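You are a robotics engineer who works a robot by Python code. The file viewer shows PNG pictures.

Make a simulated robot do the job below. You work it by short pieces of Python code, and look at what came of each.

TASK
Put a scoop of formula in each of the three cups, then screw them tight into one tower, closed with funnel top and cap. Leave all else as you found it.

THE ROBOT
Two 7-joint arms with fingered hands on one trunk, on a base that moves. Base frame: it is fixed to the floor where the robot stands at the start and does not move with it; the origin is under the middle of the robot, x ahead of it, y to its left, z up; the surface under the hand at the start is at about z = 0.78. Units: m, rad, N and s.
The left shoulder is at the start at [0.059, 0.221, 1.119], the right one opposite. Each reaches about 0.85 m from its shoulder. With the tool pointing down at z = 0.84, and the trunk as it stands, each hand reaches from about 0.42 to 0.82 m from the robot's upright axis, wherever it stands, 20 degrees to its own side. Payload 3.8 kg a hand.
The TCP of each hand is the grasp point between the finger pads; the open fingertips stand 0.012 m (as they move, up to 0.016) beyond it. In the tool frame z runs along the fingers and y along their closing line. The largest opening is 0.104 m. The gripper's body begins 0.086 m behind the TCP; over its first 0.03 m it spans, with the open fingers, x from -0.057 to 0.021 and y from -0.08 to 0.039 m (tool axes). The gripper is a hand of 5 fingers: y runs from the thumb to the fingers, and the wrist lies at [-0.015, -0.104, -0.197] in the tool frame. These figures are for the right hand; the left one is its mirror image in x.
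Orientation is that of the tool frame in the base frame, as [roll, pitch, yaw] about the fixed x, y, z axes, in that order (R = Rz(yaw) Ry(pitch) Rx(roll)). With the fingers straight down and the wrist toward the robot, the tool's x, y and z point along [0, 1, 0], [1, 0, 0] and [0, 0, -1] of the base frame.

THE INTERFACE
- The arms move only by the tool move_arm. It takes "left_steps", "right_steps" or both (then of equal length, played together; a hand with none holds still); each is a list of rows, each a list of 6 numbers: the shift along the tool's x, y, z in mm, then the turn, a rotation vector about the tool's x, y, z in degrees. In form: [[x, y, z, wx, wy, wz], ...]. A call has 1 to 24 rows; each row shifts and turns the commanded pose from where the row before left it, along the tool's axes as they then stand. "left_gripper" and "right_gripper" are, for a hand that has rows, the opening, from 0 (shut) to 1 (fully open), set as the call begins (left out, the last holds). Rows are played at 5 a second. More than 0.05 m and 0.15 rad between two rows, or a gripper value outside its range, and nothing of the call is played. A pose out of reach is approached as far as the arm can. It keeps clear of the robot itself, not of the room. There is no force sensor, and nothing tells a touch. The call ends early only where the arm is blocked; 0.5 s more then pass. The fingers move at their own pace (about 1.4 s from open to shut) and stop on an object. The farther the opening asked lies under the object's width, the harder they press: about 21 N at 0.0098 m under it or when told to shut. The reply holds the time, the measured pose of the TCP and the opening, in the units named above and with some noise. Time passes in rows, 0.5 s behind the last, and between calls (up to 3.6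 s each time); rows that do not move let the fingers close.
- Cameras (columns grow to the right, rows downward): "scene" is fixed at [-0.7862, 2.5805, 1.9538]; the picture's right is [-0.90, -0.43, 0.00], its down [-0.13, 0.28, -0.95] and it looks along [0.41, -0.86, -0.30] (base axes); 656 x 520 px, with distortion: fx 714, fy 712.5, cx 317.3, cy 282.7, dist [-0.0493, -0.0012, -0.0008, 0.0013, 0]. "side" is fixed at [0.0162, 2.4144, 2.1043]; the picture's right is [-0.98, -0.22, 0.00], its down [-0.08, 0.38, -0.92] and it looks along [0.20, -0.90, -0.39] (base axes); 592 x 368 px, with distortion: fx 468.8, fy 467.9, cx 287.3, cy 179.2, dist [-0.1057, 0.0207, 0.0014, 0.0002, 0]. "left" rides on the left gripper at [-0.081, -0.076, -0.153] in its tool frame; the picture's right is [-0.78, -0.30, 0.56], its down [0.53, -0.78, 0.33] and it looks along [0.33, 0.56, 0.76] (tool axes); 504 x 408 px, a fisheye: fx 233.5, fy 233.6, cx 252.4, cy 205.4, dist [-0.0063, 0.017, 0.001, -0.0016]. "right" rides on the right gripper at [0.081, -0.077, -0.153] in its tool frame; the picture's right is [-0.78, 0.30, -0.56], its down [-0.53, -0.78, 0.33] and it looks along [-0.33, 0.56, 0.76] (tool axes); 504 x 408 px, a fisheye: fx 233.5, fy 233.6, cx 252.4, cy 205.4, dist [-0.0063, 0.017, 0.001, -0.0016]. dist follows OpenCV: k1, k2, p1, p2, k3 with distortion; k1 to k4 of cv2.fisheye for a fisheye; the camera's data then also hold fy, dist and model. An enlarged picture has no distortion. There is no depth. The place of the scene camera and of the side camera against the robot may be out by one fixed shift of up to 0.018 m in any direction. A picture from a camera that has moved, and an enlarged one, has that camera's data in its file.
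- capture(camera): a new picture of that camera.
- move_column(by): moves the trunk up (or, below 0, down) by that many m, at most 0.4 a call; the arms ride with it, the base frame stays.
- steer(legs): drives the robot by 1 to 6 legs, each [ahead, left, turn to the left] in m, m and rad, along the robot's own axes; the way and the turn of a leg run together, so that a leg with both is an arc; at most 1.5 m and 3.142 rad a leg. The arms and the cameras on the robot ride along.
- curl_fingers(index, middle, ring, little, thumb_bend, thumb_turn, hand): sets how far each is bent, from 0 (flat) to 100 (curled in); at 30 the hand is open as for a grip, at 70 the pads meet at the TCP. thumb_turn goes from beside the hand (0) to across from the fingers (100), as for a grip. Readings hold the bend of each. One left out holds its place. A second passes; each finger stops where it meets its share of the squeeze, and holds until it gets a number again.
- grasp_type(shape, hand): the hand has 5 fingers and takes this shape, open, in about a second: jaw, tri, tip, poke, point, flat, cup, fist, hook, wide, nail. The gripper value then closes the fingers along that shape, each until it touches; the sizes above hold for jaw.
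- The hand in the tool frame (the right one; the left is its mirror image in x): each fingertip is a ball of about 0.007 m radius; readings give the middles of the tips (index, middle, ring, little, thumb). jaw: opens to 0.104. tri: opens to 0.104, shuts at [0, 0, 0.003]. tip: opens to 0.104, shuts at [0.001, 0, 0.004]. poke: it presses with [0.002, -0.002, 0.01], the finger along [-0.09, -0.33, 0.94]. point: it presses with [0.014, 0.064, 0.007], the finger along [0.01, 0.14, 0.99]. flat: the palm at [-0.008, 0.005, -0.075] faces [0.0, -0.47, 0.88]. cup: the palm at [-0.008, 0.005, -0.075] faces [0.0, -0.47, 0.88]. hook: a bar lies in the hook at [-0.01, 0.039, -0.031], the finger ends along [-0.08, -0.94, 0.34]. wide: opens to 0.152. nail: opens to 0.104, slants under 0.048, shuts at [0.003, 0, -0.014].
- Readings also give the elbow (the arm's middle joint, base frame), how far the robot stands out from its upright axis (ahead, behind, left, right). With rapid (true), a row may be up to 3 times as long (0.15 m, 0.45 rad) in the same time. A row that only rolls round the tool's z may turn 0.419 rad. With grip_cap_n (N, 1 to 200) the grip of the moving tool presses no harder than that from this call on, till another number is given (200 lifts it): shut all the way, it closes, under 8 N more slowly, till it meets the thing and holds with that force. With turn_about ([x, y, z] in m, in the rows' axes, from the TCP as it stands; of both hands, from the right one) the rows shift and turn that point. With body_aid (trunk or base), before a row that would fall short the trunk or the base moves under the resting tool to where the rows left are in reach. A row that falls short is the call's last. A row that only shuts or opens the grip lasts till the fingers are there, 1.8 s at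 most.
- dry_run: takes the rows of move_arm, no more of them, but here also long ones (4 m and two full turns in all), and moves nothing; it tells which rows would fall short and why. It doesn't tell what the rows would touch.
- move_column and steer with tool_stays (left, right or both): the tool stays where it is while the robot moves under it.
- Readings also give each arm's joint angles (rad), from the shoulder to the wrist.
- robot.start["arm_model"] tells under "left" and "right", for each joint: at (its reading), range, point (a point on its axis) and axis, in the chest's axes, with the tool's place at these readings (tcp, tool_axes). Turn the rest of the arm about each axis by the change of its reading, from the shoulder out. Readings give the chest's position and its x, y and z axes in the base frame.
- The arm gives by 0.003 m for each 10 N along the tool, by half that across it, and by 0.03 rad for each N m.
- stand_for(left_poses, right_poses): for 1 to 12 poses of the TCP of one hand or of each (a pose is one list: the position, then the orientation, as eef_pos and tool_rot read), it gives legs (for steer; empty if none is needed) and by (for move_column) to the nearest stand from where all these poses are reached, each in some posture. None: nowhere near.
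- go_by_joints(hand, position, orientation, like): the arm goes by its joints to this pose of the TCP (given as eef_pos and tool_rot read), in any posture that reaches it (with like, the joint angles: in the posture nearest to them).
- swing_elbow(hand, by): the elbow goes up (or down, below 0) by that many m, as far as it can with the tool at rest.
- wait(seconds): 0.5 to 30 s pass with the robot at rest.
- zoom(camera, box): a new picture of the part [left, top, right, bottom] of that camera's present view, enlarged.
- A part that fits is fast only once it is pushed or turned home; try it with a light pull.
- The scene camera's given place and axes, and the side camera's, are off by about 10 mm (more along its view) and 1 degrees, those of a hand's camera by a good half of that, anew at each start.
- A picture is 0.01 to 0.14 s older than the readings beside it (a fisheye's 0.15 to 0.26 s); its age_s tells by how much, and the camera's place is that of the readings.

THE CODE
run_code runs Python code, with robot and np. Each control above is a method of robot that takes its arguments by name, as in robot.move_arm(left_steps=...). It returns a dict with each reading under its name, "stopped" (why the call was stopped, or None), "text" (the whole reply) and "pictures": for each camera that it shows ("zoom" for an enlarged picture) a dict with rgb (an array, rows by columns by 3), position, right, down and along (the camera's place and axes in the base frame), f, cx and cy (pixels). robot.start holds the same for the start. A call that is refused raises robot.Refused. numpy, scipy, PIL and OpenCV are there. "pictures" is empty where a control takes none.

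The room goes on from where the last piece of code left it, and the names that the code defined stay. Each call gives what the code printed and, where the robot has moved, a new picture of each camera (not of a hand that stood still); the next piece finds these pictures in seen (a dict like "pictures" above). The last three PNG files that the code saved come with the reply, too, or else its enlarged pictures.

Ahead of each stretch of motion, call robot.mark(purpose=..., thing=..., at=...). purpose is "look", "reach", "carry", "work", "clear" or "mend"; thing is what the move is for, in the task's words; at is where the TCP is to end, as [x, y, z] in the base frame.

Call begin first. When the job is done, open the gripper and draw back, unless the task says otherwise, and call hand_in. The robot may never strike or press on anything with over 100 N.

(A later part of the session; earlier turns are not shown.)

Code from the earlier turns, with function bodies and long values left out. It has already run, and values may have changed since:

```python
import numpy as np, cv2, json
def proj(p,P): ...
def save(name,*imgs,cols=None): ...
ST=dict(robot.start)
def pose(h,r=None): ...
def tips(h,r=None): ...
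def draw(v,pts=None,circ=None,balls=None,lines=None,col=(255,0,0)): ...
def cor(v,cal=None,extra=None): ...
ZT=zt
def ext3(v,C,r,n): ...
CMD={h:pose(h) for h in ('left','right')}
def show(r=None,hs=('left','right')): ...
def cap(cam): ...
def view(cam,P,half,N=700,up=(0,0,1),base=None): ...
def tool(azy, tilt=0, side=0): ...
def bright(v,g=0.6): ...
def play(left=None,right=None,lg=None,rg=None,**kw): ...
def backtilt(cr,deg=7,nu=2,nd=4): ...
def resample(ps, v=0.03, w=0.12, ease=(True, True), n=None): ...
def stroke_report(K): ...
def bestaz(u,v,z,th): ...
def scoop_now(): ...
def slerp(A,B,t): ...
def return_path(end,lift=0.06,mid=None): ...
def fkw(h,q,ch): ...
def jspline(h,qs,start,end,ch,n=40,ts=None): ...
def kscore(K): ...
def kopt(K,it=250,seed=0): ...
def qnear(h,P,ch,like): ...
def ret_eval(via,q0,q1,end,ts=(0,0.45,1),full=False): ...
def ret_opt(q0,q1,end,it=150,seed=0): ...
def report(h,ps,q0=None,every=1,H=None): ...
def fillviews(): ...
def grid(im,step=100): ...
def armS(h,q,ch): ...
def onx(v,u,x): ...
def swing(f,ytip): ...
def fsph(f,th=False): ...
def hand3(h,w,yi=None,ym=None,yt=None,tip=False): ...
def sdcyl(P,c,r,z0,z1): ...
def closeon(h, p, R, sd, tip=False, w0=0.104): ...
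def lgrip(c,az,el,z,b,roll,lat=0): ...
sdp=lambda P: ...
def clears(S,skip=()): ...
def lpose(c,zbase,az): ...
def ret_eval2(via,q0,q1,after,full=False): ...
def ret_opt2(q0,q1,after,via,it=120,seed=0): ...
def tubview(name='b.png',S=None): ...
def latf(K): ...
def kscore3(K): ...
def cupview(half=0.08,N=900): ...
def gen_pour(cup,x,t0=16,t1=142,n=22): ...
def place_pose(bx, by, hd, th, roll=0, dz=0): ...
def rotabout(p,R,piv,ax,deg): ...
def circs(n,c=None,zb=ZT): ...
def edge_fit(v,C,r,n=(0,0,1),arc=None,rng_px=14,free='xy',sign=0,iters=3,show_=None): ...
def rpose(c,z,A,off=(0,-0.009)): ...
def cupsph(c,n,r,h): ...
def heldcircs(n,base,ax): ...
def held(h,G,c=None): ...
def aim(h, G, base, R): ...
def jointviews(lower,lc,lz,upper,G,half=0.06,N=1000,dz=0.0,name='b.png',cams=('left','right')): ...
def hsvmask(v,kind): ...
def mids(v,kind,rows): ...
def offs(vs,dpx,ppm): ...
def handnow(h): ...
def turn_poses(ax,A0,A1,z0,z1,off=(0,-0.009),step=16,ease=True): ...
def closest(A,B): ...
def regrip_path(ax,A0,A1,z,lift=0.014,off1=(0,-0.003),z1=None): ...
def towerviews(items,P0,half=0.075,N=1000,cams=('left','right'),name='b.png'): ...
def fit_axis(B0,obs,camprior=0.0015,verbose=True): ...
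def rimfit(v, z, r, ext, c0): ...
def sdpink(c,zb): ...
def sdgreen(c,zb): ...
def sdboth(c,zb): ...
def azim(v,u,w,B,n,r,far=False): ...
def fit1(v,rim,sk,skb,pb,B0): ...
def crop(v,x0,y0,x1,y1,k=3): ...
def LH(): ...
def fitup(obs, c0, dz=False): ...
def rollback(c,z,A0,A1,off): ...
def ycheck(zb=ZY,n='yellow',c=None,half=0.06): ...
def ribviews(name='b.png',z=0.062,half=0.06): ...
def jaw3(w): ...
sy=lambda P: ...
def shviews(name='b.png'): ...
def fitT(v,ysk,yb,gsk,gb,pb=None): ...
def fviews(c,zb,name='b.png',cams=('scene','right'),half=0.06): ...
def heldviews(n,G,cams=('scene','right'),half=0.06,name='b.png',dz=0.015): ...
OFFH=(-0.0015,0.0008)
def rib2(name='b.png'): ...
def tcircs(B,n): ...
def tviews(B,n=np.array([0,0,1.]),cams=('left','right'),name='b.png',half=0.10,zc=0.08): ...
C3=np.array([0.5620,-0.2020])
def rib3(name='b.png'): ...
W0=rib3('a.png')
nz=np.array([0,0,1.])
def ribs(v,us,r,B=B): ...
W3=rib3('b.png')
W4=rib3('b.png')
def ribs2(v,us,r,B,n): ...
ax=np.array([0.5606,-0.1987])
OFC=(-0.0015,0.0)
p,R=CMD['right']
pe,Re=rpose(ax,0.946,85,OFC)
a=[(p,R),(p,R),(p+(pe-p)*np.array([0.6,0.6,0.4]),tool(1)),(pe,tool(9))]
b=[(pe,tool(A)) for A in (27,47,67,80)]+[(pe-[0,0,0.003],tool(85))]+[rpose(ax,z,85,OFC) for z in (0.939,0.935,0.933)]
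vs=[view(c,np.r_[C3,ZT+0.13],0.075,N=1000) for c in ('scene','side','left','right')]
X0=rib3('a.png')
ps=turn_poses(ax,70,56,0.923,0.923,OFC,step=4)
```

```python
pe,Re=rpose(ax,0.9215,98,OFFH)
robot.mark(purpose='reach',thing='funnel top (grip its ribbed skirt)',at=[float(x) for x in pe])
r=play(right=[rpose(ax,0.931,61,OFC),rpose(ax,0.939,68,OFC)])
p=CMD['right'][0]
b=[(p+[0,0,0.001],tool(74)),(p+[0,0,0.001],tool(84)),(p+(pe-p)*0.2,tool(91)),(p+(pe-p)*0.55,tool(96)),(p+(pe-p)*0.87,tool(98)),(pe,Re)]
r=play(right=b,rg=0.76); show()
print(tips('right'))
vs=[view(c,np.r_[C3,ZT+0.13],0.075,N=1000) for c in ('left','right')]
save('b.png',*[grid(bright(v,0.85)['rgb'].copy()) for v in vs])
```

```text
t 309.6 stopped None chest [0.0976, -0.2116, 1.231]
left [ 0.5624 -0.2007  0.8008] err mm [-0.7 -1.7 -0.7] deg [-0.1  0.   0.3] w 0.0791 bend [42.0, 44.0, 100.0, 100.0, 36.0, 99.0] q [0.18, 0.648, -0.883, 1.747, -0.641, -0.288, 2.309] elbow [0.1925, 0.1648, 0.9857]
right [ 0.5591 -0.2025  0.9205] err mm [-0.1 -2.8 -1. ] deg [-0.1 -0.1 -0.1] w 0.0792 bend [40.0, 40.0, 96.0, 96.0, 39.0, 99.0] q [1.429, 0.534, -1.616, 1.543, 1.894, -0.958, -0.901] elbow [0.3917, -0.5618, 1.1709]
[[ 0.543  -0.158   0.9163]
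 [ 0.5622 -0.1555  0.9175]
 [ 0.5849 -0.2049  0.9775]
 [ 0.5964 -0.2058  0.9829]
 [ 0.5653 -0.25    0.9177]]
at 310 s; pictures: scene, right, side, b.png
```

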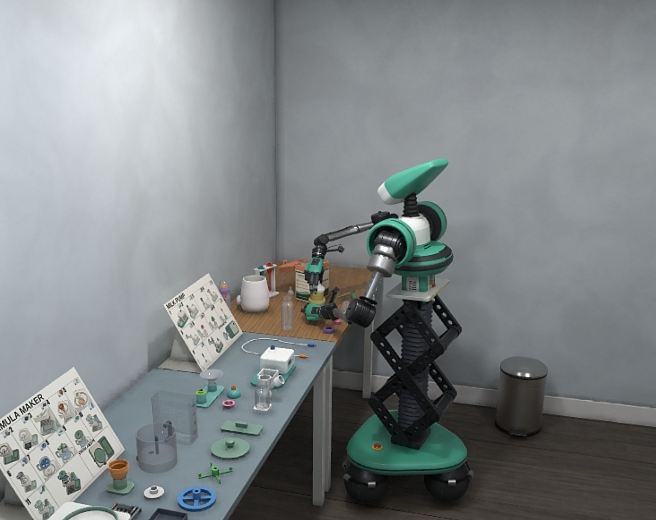

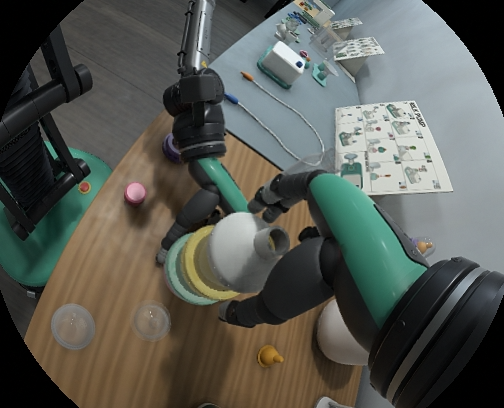

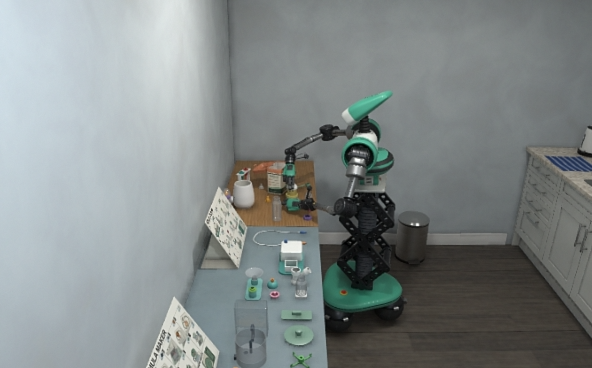

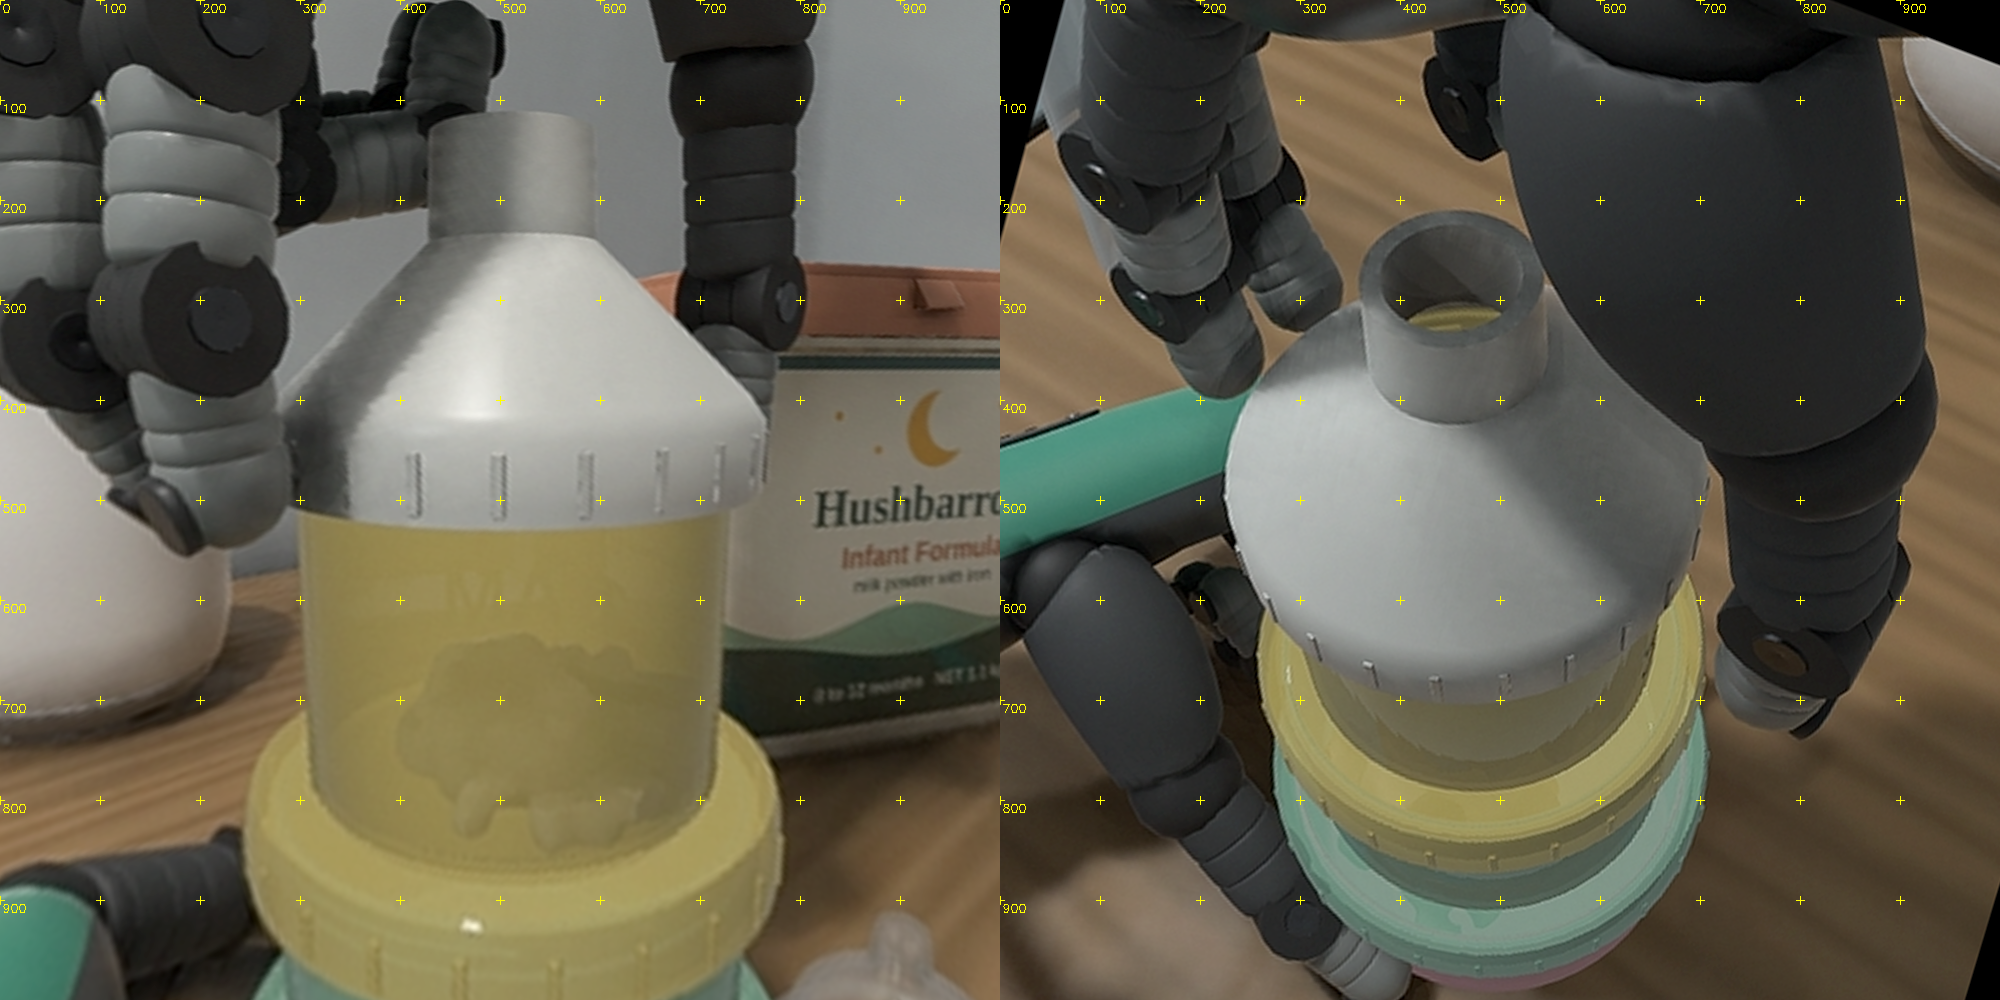

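```python
from scipy.optimize import least_squares
def intool(v,items):
    c=cor(v); cb=cap('right')
    def f(x):
        out=[]
        for h,r_,val in items:
            e=ext3(c,np.r_[x[0],x[1],x[2]+h],r_,nz); out+=[e[i]-val[i] for i in range(4) if val[i] is not None]
        return np.r_[out,(x[2]-0.782)/0.001]
    s=least_squares(f,np.r_[C3,0.782],x_scale=0.001); return s.x,np.round(s.fun,1)
x,res=intool(vs[1],[(0.178,0.0111,[359,546,210,347]),(0.137,0.0345,[225,710,None,None]),(0.1325,0.0342,[None,None,None,704])])
print(x,res)
p,R=pose('right'); print('hand',p,'cam',vs[1]['position'],p+R@np.array([0.081,-0.077,-0.153]))
print('funnel in tool',R.T@(x+[0,0,0.137]-p))
# the same for the earlier centred grip
x0,res=intool(W0[1],[(0.137,0.0345,[160,None,None,None]),(0.1325,0.0342,[None,None,None,577]),(0.170,0.0111,[376,636,None,None]),(0.164,0.0111,[None,None,None,176])])
R0=tool(45); p0=np.array(W0[1]['position'])-R0@np.array([0.081,-0.077,-0.153]); print(x0,res,'in tool then',R0.T@(x0+[0,0,0.137]-p0))
R0=tool(98); p0=np.array(vs[1]['position'])-R0@np.array([0.081,-0.077,-0.153]); print('in tool now',R0.T@(x+[0,0,0.137]-p0))
print(np.array(ST['right_fingertips']))
```

```text
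[ 0.5571 -0.1998  0.7824] [ 2.8  3.5 -1.5  1.  -2.7 -4.8  0.5  0.4]
hand [ 0.5591 -0.2025  0.9205] cam [ 0.4884 -0.2895  1.0738] [ 0.4892 -0.2897  1.0735]
funnel in tool [0.0016 0.0029 0.0011]
[ 0.5627 -0.2028  0.7808] [ 0.4  0.6 -0.4  0.  -0.6 -1.2] in tool then [-0.0044 -0.0004  0.0034]
in tool now [0.0004 0.0022 0.0014]
[[ 0.0098  0.0463  0.0041]
 [-0.0095  0.0461  0.0029]
 [-0.0253 -0.006  -0.057 ]
 [-0.0366 -0.0085 -0.0623]
 [ 0.0004 -0.0479  0.0029]]
at 310 s; pictures: none, as the robot has not moved
```

```python
vv=[view(c,np.r_[C3,ZT+0.15],0.065,N=1000) for c in ('scene','side')]
T=tips('right')
save('a.png',*[grid(draw(cor(bright(v,0.85)),balls=[(t,0.007) for t in T[[0,1,4]]],circ=[(np.r_[0.5613,-0.2028,0.9147],0.0342),(np.r_[0.5613,-0.2028,0.960],0.0111)])) for v in vv])
```

```text
at 310 s; pictures: a.png
```

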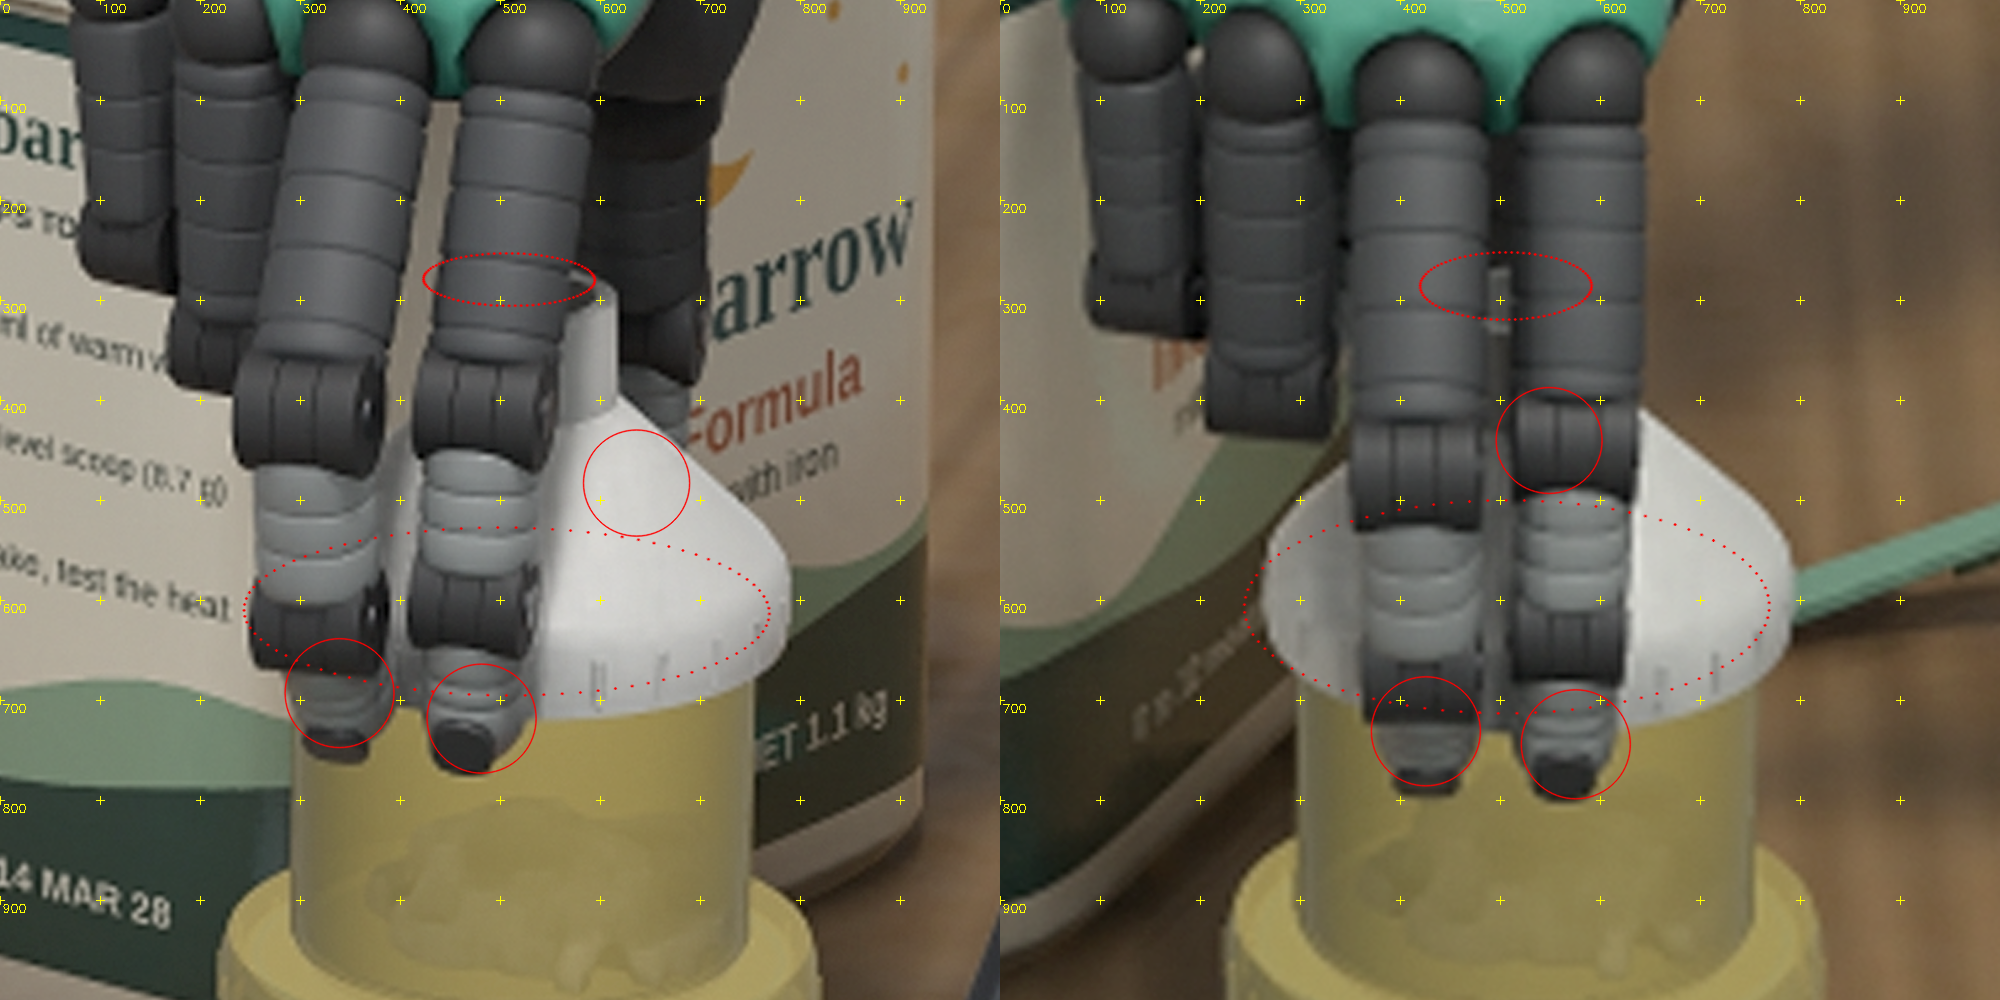

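```python
p,R=CMD['right']; p2=p+R@np.array([0.0025,0.0015,0.0]); 
r=play(right=[(p2,R)]*4,rg=0.44); show()
print(np.array(ST['right_fingertips']))
ax=(p2+R@np.r_[OFFH,0])[:2]; print(ax)
Y0=rib3('b.png')
```

```text
t 310.9 stopped None chest [0.0977, -0.2116, 1.231]
left [ 0.5625 -0.2007  0.8006] err mm [-0.6 -1.7 -0.9] deg [-0.1  0.2  0.2] w 0.0791 bend [42.0, 44.0, 100.0, 100.0, 36.0, 99.0] q [0.182, 0.649, -0.885, 1.747, -0.639, -0.288, 2.309] elbow [0.1925, 0.1648, 0.9857]
right [ 0.5573 -0.202   0.921 ] err mm [ 0.8 -3.4 -0.5] deg [-0.1 -0.1 -0.1] w 0.0605 bend [48.0, 48.0, 98.0, 100.0, 46.0, 99.0] q [1.431, 0.538, -1.618, 1.555, 1.888, -0.955, -0.89] elbow [0.3915, -0.562, 1.1771]
[[ 0.0087  0.0358  0.004 ]
 [-0.0084  0.0356  0.0044]
 [-0.0249 -0.0062 -0.0605]
 [-0.0367 -0.0079 -0.0656]
 [ 0.0001 -0.0389  0.0025]]
[ 0.5579 -0.1976]
at 311 s; pictures: scene, right, side, b.png
```

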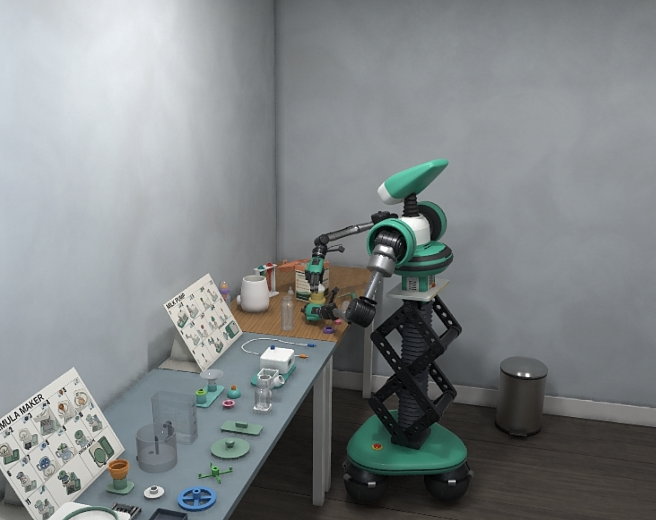

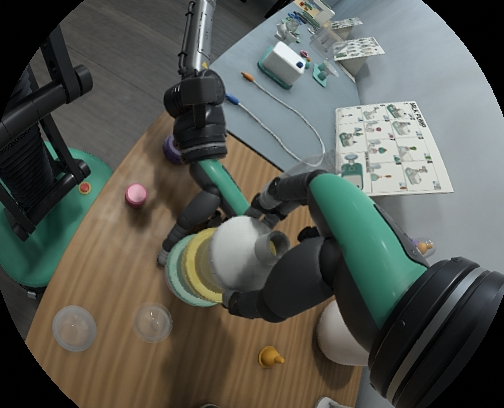

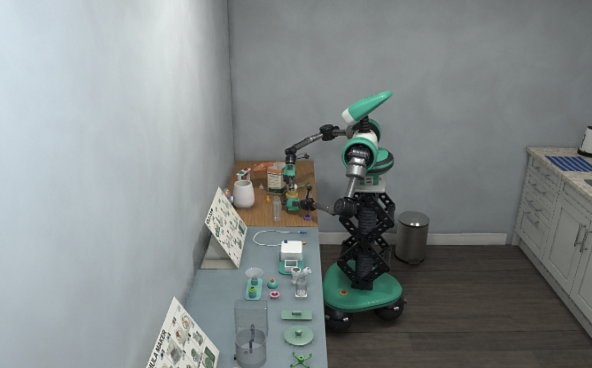

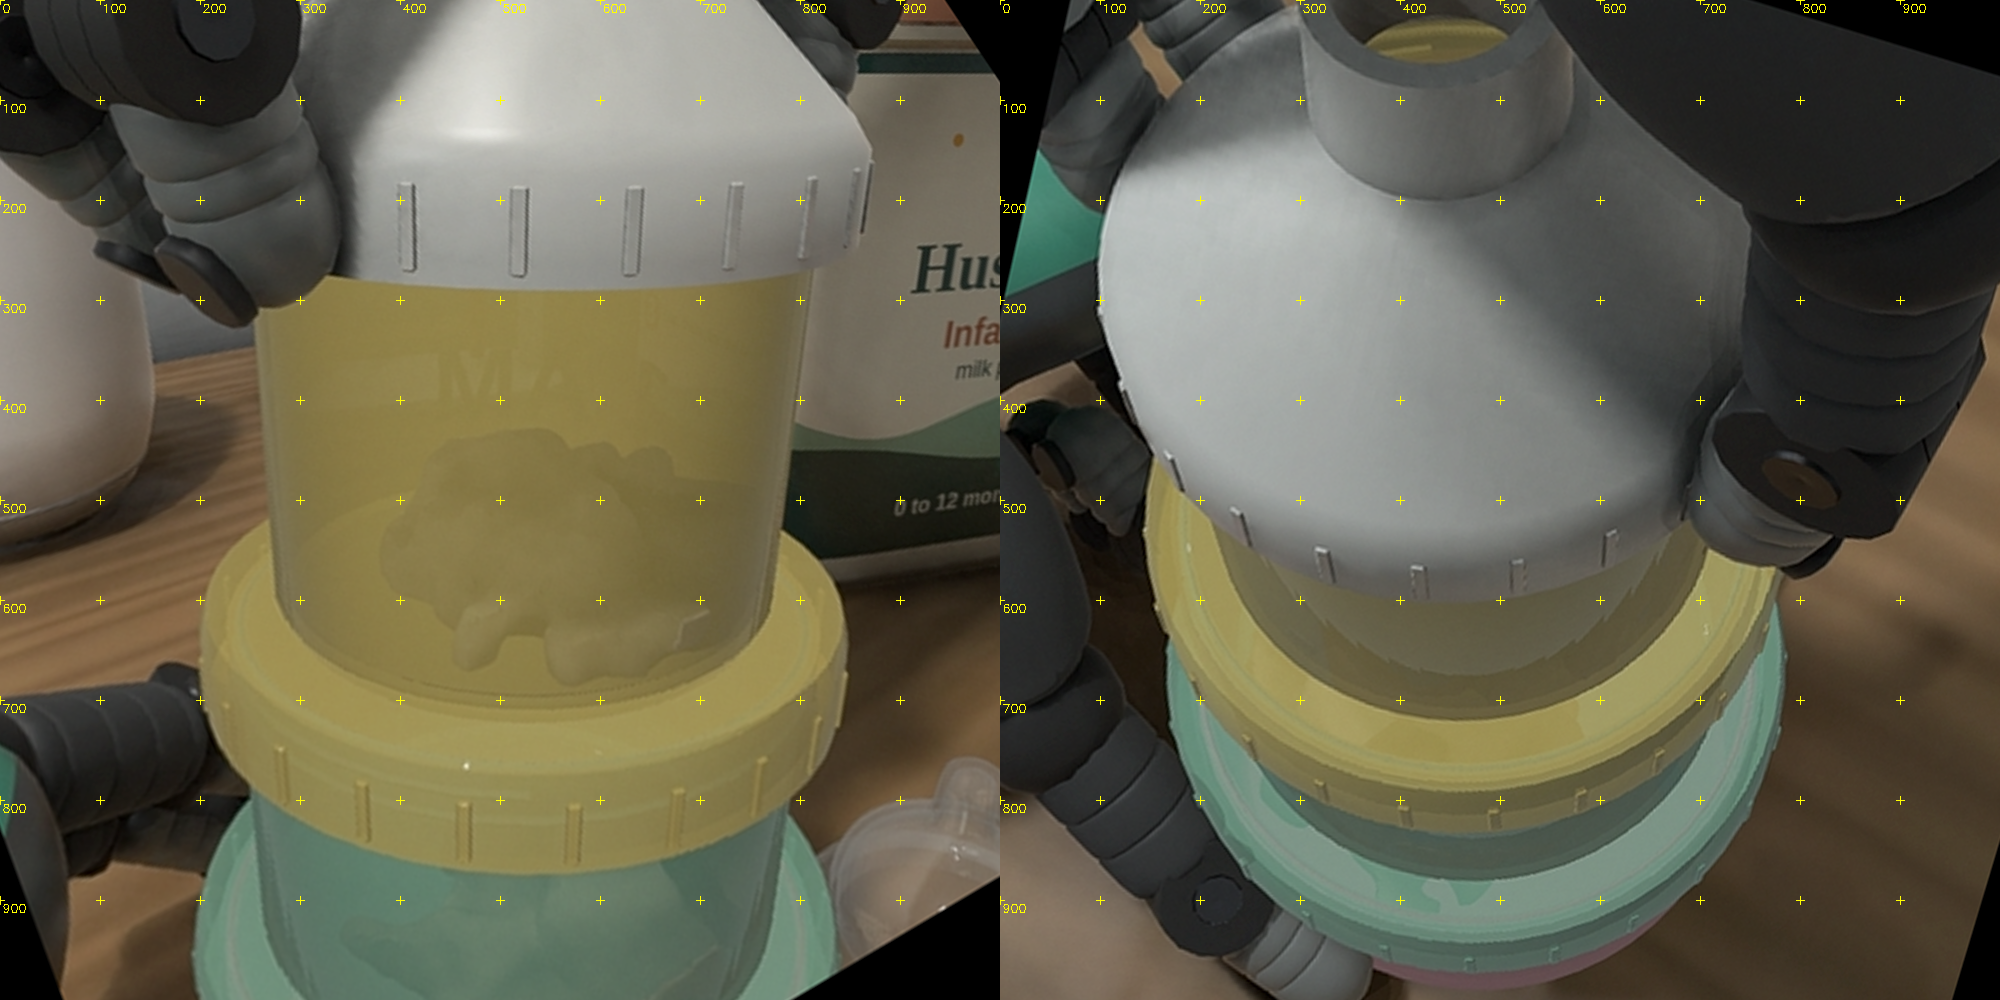

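```python
ax=ax+np.array([0.0003,0.0012])
ps=[rpose(ax,0.9195,98,OFFH)]+turn_poses(ax,98,81,0.9195,0.918,OFFH,step=4)
robot.mark(purpose='work',thing='funnel top (screw tight)',at=[float(x) for x in ps[-1][0]])
r=play(right=ps); show()
print(np.array(ST['right_fingertips']))
Y1=rib3('b.png')
```

```text
t 312.8 stopped None chest [0.0966, -0.2101, 1.2319]
left [ 0.563  -0.1993  0.8006] err mm [-0.1 -0.3 -0.9] deg [-0.1  0.8 -0.9] w 0.0795 bend [42.0, 44.0, 100.0, 100.0, 36.0, 100.0] q [0.208, 0.667, -0.911, 1.742, -0.606, -0.274, 2.306] elbow [0.2024, 0.1696, 0.9884]
right [ 0.5557 -0.1997  0.9195] err mm [-0.9 -2.8  1.5] deg [ 0.1 -0.1  1.3] w 0.0567 bend [49.0, 47.0, 100.0, 100.0, 47.0, 100.0] q [1.48, 0.592, -1.702, 1.686, 1.707, -0.775, -0.489] elbow [0.385, -0.5754, 1.1859]
[[ 0.0094  0.0343  0.0033]
 [-0.0069  0.0367  0.0044]
 [-0.0248 -0.0041 -0.0658]
 [-0.0374 -0.006  -0.0717]
 [-0.0061 -0.0391  0.0032]]
at 313 s; pictures: scene, right, side, b.png
```

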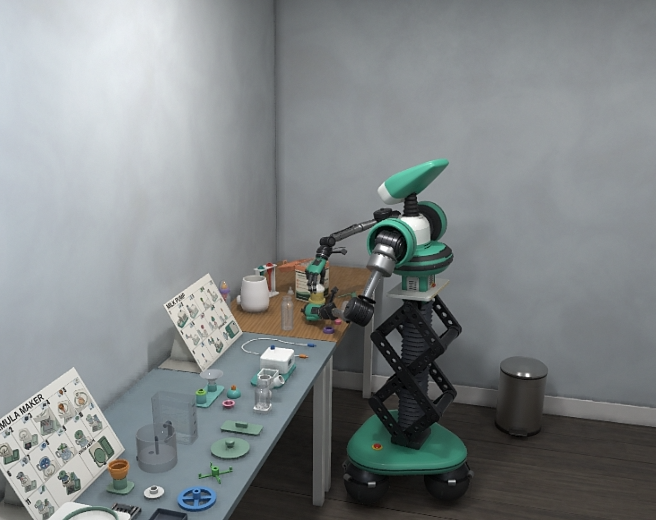

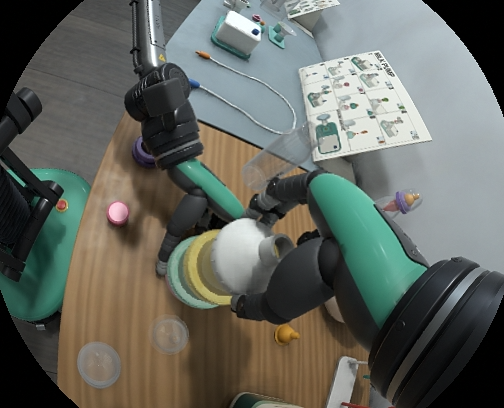

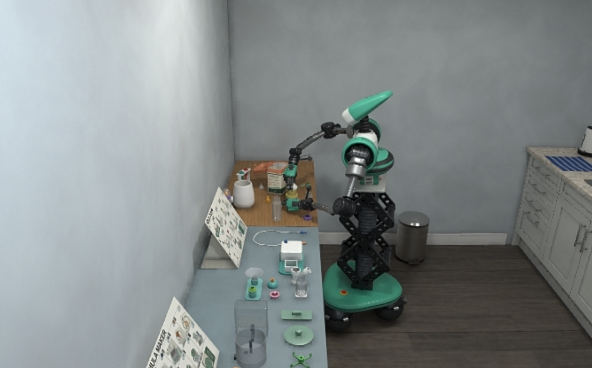

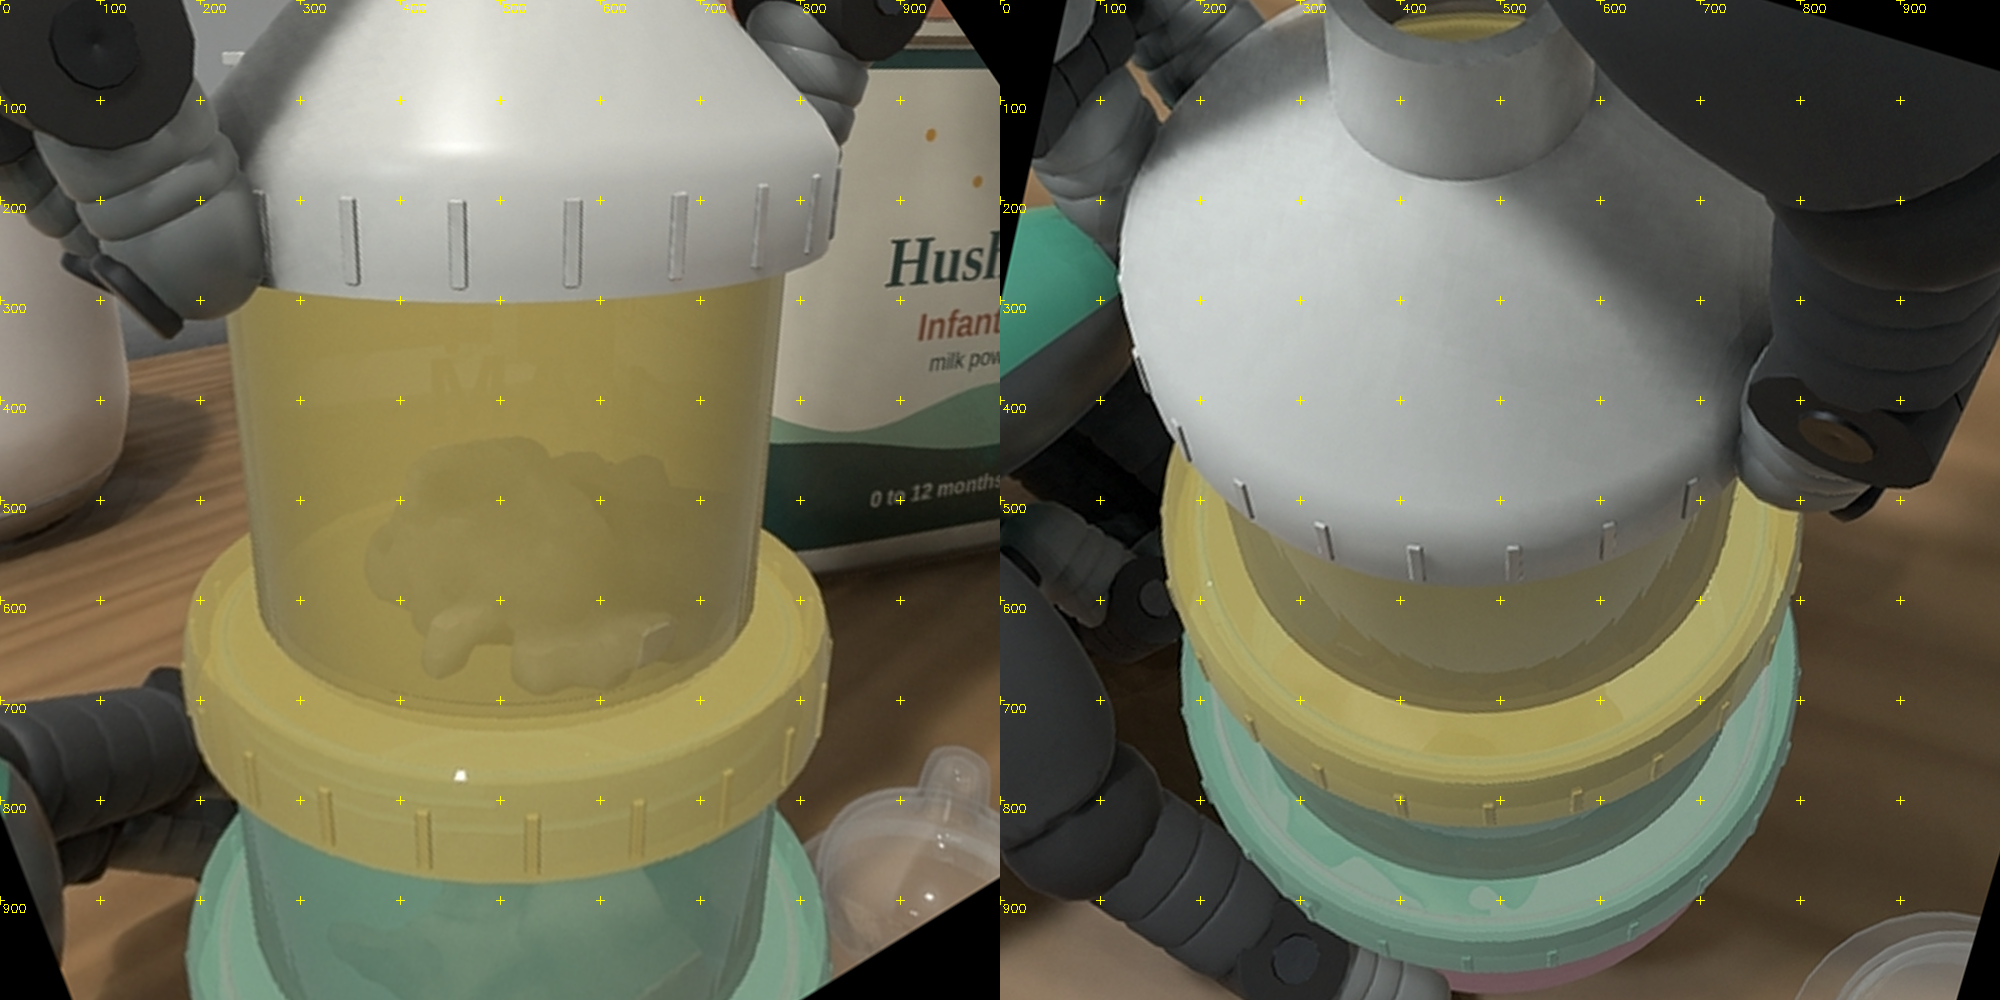

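```python
def ribphase(v,B,n,h,r_,azs):
    # unwrap a band of the skirt and give the phase of its 15 degree ribs
    c=cor(v); g=v['rgb'].astype(np.float32).mean(2); e1=np.array([1.,0,0])-n[0]*n; e1/=np.linalg.norm(e1); e2=np.cross(n,e1)
    A=np.radians(azs); rows=[]
    for hh in h:
        P=B+hh*n+r_*(np.cos(A)[:,None]*e1+np.sin(A)[:,None]*e2); u=proj(c,P).astype(np.float32)
        rows.append(cv2.remap(v['rgb'],u[None,:,0].copy(),u[None,:,1].copy(),cv2.INTER_LINEAR)[0])
    return np.array(rows)
def fitW(W,vals):
    obs=[(W[k],h,r_,val) for k,h,r_,val in vals]; return fit_axis(np.r_[0.5585,-0.202,ZT],obs,verbose=False)
def only(v,vals):
    return fit_axis(np.r_[0.5585,-0.202,ZT],[(v,h,r_,val) for h,r_,val in vals],camprior=1e-5,verbose=True)
for nm,Y,vals,f,y,g in [('Y0',Y0,[(0.138,0.0345,[97,None,None,None]),(0.1325,0.0342,[None,None,None,601]),(0.166,0.0111,[306,574,None,None]),(0.086,0.0393,[146,783,None,None]),(0.0788,0.039,[None,None,None,833]),(0.038,0.0443,[167,787,None,None]),(0.031,0.044,[None,None,None,973])],[(325,566),(420,582),(518,576)],[(406,817),(495,821),(581,801)],[(386,954),(470,964),(554,955)]),
              ('Y1',Y1,[(0.138,0.0345,[118,None,None,None]),(0.1325,0.0342,[None,None,None,586]),(0.166,0.0111,[330,594,None,None]),(0.086,0.0393,[162,802,None,None]),(0.0788,0.039,[None,None,None,827]),(0.038,0.0443,[181,799,None,None]),(0.031,0.044,[None,None,None,972])],[(324,541),(415,563),(513,563)],[(401,805),(489,814),(577,800)],[(385,950),(468,963),(553,959)])]:
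    B,n=only(Y[1],vals); F=np.array(ribs2(Y[1],f,0.0345,B,n)); Yl=np.array(ribs2(Y[1],y,0.0393,B,n)); G=np.array(ribs2(Y[1],g,0.0443,B,n))
    print(nm,F[:,0],Yl[:,0],G[:,0],'f-y',(F[:,0].mean()-Yl[:,0].mean())%15,'y-g',(Yl[:,0].mean()-G[:,0].mean())%15)
for nm,Y,vals,f,y,g in [('W3',W3,[(0.138,0.0345,[180,None,None,None]),(0.1325,0.0342,[None,None,None,581]),(0.166,0.0111,[400,657,None,None]),(0.086,0.0393,[207,None,None,None]),(0.0788,0.039,[None,None,None,823]),(0.038,0.0443,[215,829,None,None]),(0.031,0.044,[None,None,None,970])],[(412,543),(506,558),(604,553)],[(453,802),(542,810),(630,795)],[(416,945),(499,960),(584,957)]),
                        ('W4',W4,[(0.138,0.0345,[153,None,None,None]),(0.1325,0.0342,[None,None,None,611]),(0.166,0.0111,[370,636,None,None]),(0.086,0.0393,[188,824,None,None]),(0.0788,0.039,[None,None,None,844]),(0.038,0.0443,[202,821,None,None]),(0.031,0.044,[None,None,None,985])],[(424,583),(521,590),(619,574)],[(401,816),(489,831),(578,825)],[(459,973),(545,977),(628,958)]),
                        ('X0',X0,[(0.138,0.0345,[152,None,None,None]),(0.1325,0.0342,[None,None,None,618]),(0.166,0.0111,[368,629,None,None]),(0.086,0.0393,[181,818,None,None]),(0.0788,0.039,[None,None,None,831]),(0.038,0.0443,[190,809,None,None]),(0.031,0.044,[None,None,None,965])],[(353,575),(443,598),(539,599)],[(415,811),(503,821),(589,809)],[(388,940),(470,956),(555,954)])]:
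    B,n=only(Y[1],vals); F=np.array(ribs2(Y[1],f,0.0345,B,n)); Yl=np.array(ribs2(Y[1],y,0.0393,B,n)); G=np.array(ribs2(Y[1],g,0.0443,B,n))
    print(nm,F[:,0],Yl[:,0],G[:,0],'f-y',(F[:,0].mean()-Yl[:,0].mean())%15,'y-g',(Yl[:,0].mean()-G[:,0].mean())%15)
```

```text
res [ 0.6  0.4  0.6 -1.4 -0.8  1.8 -0.7  0.1 -0.8  0.3] cam [0. 0. 0.]
base [ 0.5587 -0.2009  0.7821] lean deg [-0.8  0.1]
Y0 [207.8 222.6 237.4] [216.8 231.7 246.5] [211.  225.8 240.5] f-y 5.933333333333337 y-g 5.900000000000006
res [ 0.5  0.4  0.5 -0.9 -0.7  0.8 -0.8  0.  -0.2  0.4] cam [0. 0. 0.]
base [ 0.5601 -0.2018  0.7821] lean deg [-0.4  0.6]
Y1 [188.3 202.7 217.5] [197.2 212.  226.8] [192.2 207.1 221.8] f-y 5.833333333333343 y-g 4.966666666666697
res [ 0.1  0.3  0.3 -0.1 -0.7 -0.7  0.4  0.   0.4] cam [ 0. -0.  0.]
base [ 0.5595 -0.2044  0.7803] lean deg [0.3 0.1]
W3 [132.6 147.3 162.3] [138.5 153.5 168.6] [131.5 146.4 161.3] f-y 8.866666666666674 y-g 7.133333333333326
res [ 0.4  0.4  0.6 -1.3 -0.6  1.8 -0.7  0.1 -1.   0.3] cam [0. 0. 0.]
base [ 0.5591 -0.2019  0.7807] lean deg [-0.1  0.7]
W4 [129.1 143.9 159. ] [123.1 138.1 153.1] [132.4 147.3 162.4] f-y 5.900000000000006 y-g 5.73333333333332
res [ 0.2  0.2  0.9 -1.  -0.8  0.7 -0.3  0.2 -0.2  0.1] cam [ 0. -0.  0.]
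base [ 0.5605 -0.2028  0.7811] lean deg [ 0.  -0.1]
X0 [192.  206.7 221.6] [200.9 216.  230.7] [195.3 210.2 225.1] f-y 5.900000000000006 y-g 5.666666666666629
at 313 s; pictures: none, as the robot has not moved
```

```python
ps=turn_poses(ax,81,75,0.918,0.9168,OFFH,step=3)
robot.mark(purpose='work',thing='cups (screw tight)',at=[float(x) for x in ps[-1][0]])
r=play(right=ps); show()
print(np.array(ST['right_fingertips'])); print(tips('left'))
Y2=rib3('b.png')
```

```text
t 313.9 stopped None chest [0.0964, -0.2101, 1.2319]
left [ 0.5625 -0.1993  0.8004] err mm [-0.6 -0.3 -1.1] deg [ 0.1  0.7 -1.1] w 0.079 bend [41.0, 44.0, 100.0, 100.0, 37.0, 100.0] q [0.215, 0.67, -0.916, 1.742, -0.6, -0.272, 2.302] elbow [0.2017, 0.172, 0.9911]
right [ 0.5555 -0.1973  0.9176] err mm [-1.1 -0.6  0.8] deg [ 0.3 -0.1  1.7] w 0.0561 bend [49.0, 48.0, 100.0, 100.0, 48.0, 100.0] q [1.496, 0.607, -1.728, 1.731, 1.609, -0.726, -0.312] elbow [0.3804, -0.5791, 1.1899]
[[ 0.0094  0.0343  0.0033]
 [-0.0092  0.0354  0.0037]
 [-0.0248 -0.0041 -0.0658]
 [-0.0374 -0.006  -0.0717]
 [-0.0011 -0.0396  0.0028]]
[[ 0.6063 -0.1989  0.8117]
 [ 0.6026 -0.1896  0.7949]
 [ 0.5418 -0.1329  0.8153]
 [ 0.5405 -0.1225  0.8079]
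 [ 0.5155 -0.2096  0.791 ]]
at 314 s; pictures: scene, right, side, b.png
```

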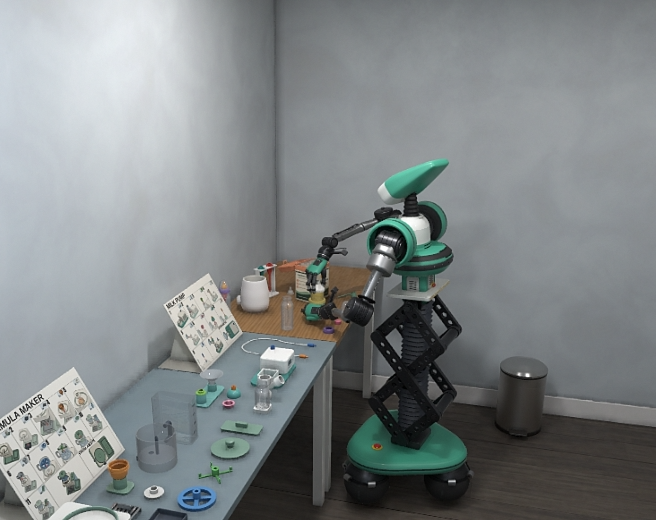

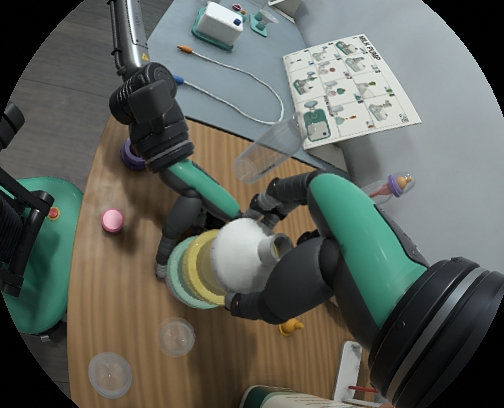

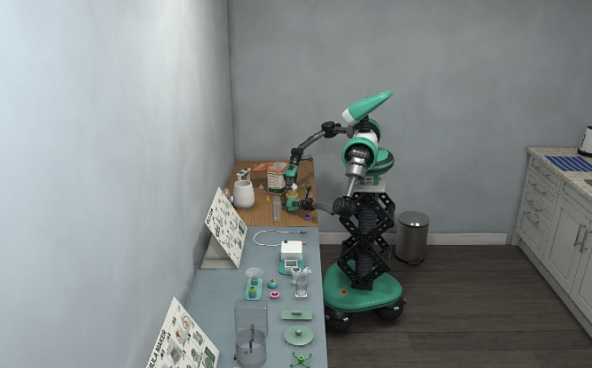

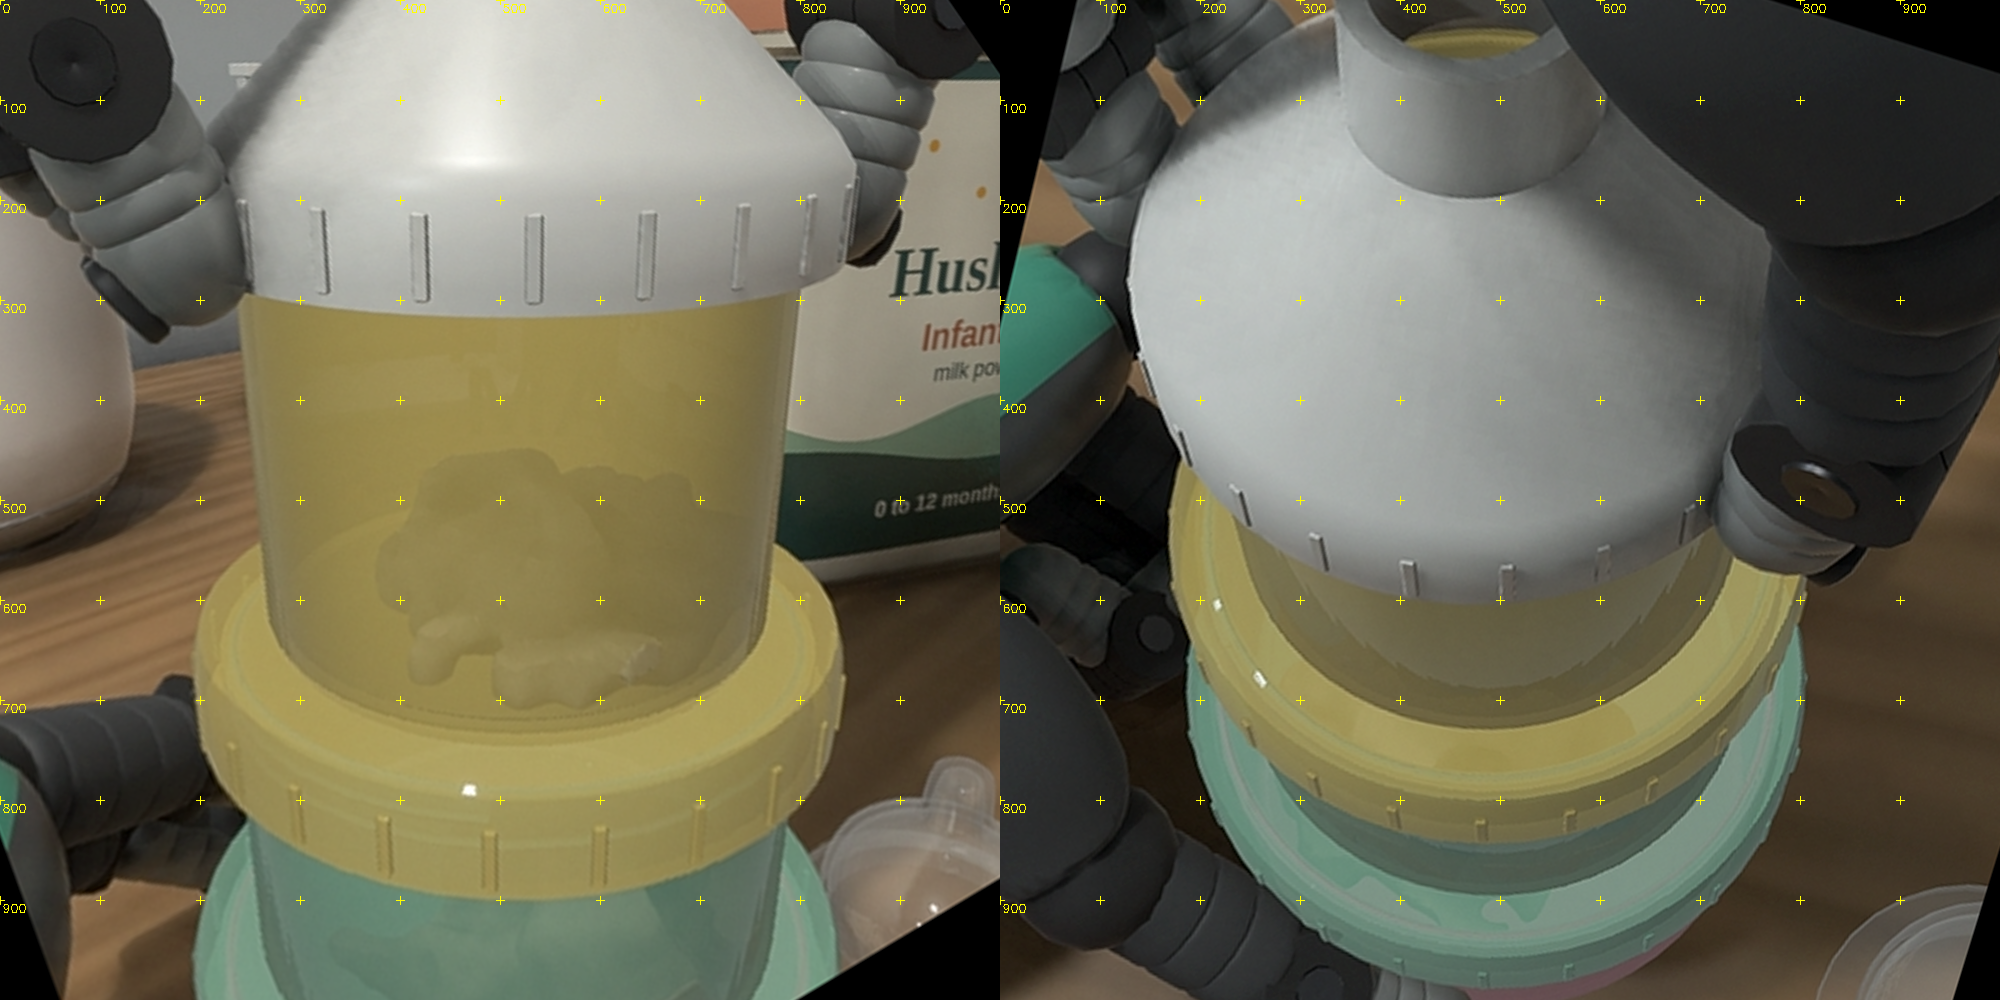

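```python
def rel(nm,v,vals,f,y,g):
    B,n=only(v,vals); F=np.array(ribs2(v,f,0.0345,B,n)); Yl=np.array(ribs2(v,y,0.0393,B,n)); G=np.array(ribs2(v,g,0.0443,B,n))
    print(nm,F[:,0],Yl[:,0],G[:,0],'f-y',round((F[:,0].mean()-Yl[:,0].mean())%15,1),'y-g',round((Yl[:,0].mean()-G[:,0].mean())%15,1)); return B,n
def vals(fl,fb,sl,sr,yl,yr,yb,gl,gr,gb): return [(0.138,0.0345,[fl,None,None,None]),(0.1325,0.0342,[None,None,None,fb]),(0.166,0.0111,[sl,sr,None,None]),(0.086,0.0393,[yl,yr,None,None]),(0.0788,0.039,[None,None,None,yb]),(0.038,0.0443,[gl,gr,None,None]),(0.031,0.044,[None,None,None,gb])]
B,n=rel('Y2',Y2[1],vals(129,603,341,605,168,807,843,186,805,987),[(318,552),(409,578),(508,582)],[(395,818),(482,830),(570,822)],[(400,968),(483,980),(568,972)])
v=view('right',np.r_[0.559-0.037,-0.202-0.012,ZT+0.025],0.04,N=1000); v2=view('side',np.r_[0.559,-0.202,ZT+0.03],0.07,N=1000)
save('a.png',grid(bright(v,0.7)['rgb'].copy()),grid(bright(v2,0.7)['rgb'].copy()))
```

```text
res [ 0.1  0.4  0.5 -0.9 -0.4  1.2 -0.9  0.1 -0.7  0.4] cam [ 0. -0.  0.]
base [ 0.5592 -0.2028  0.781 ] lean deg [-0.4  0.5]
Y2 [180.8 195.5 210.5] [190.1 204.9 219.7] [189.2 203.9 218.8] f-y 5.7 y-g 0.9
at 314 s; pictures: a.png
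```

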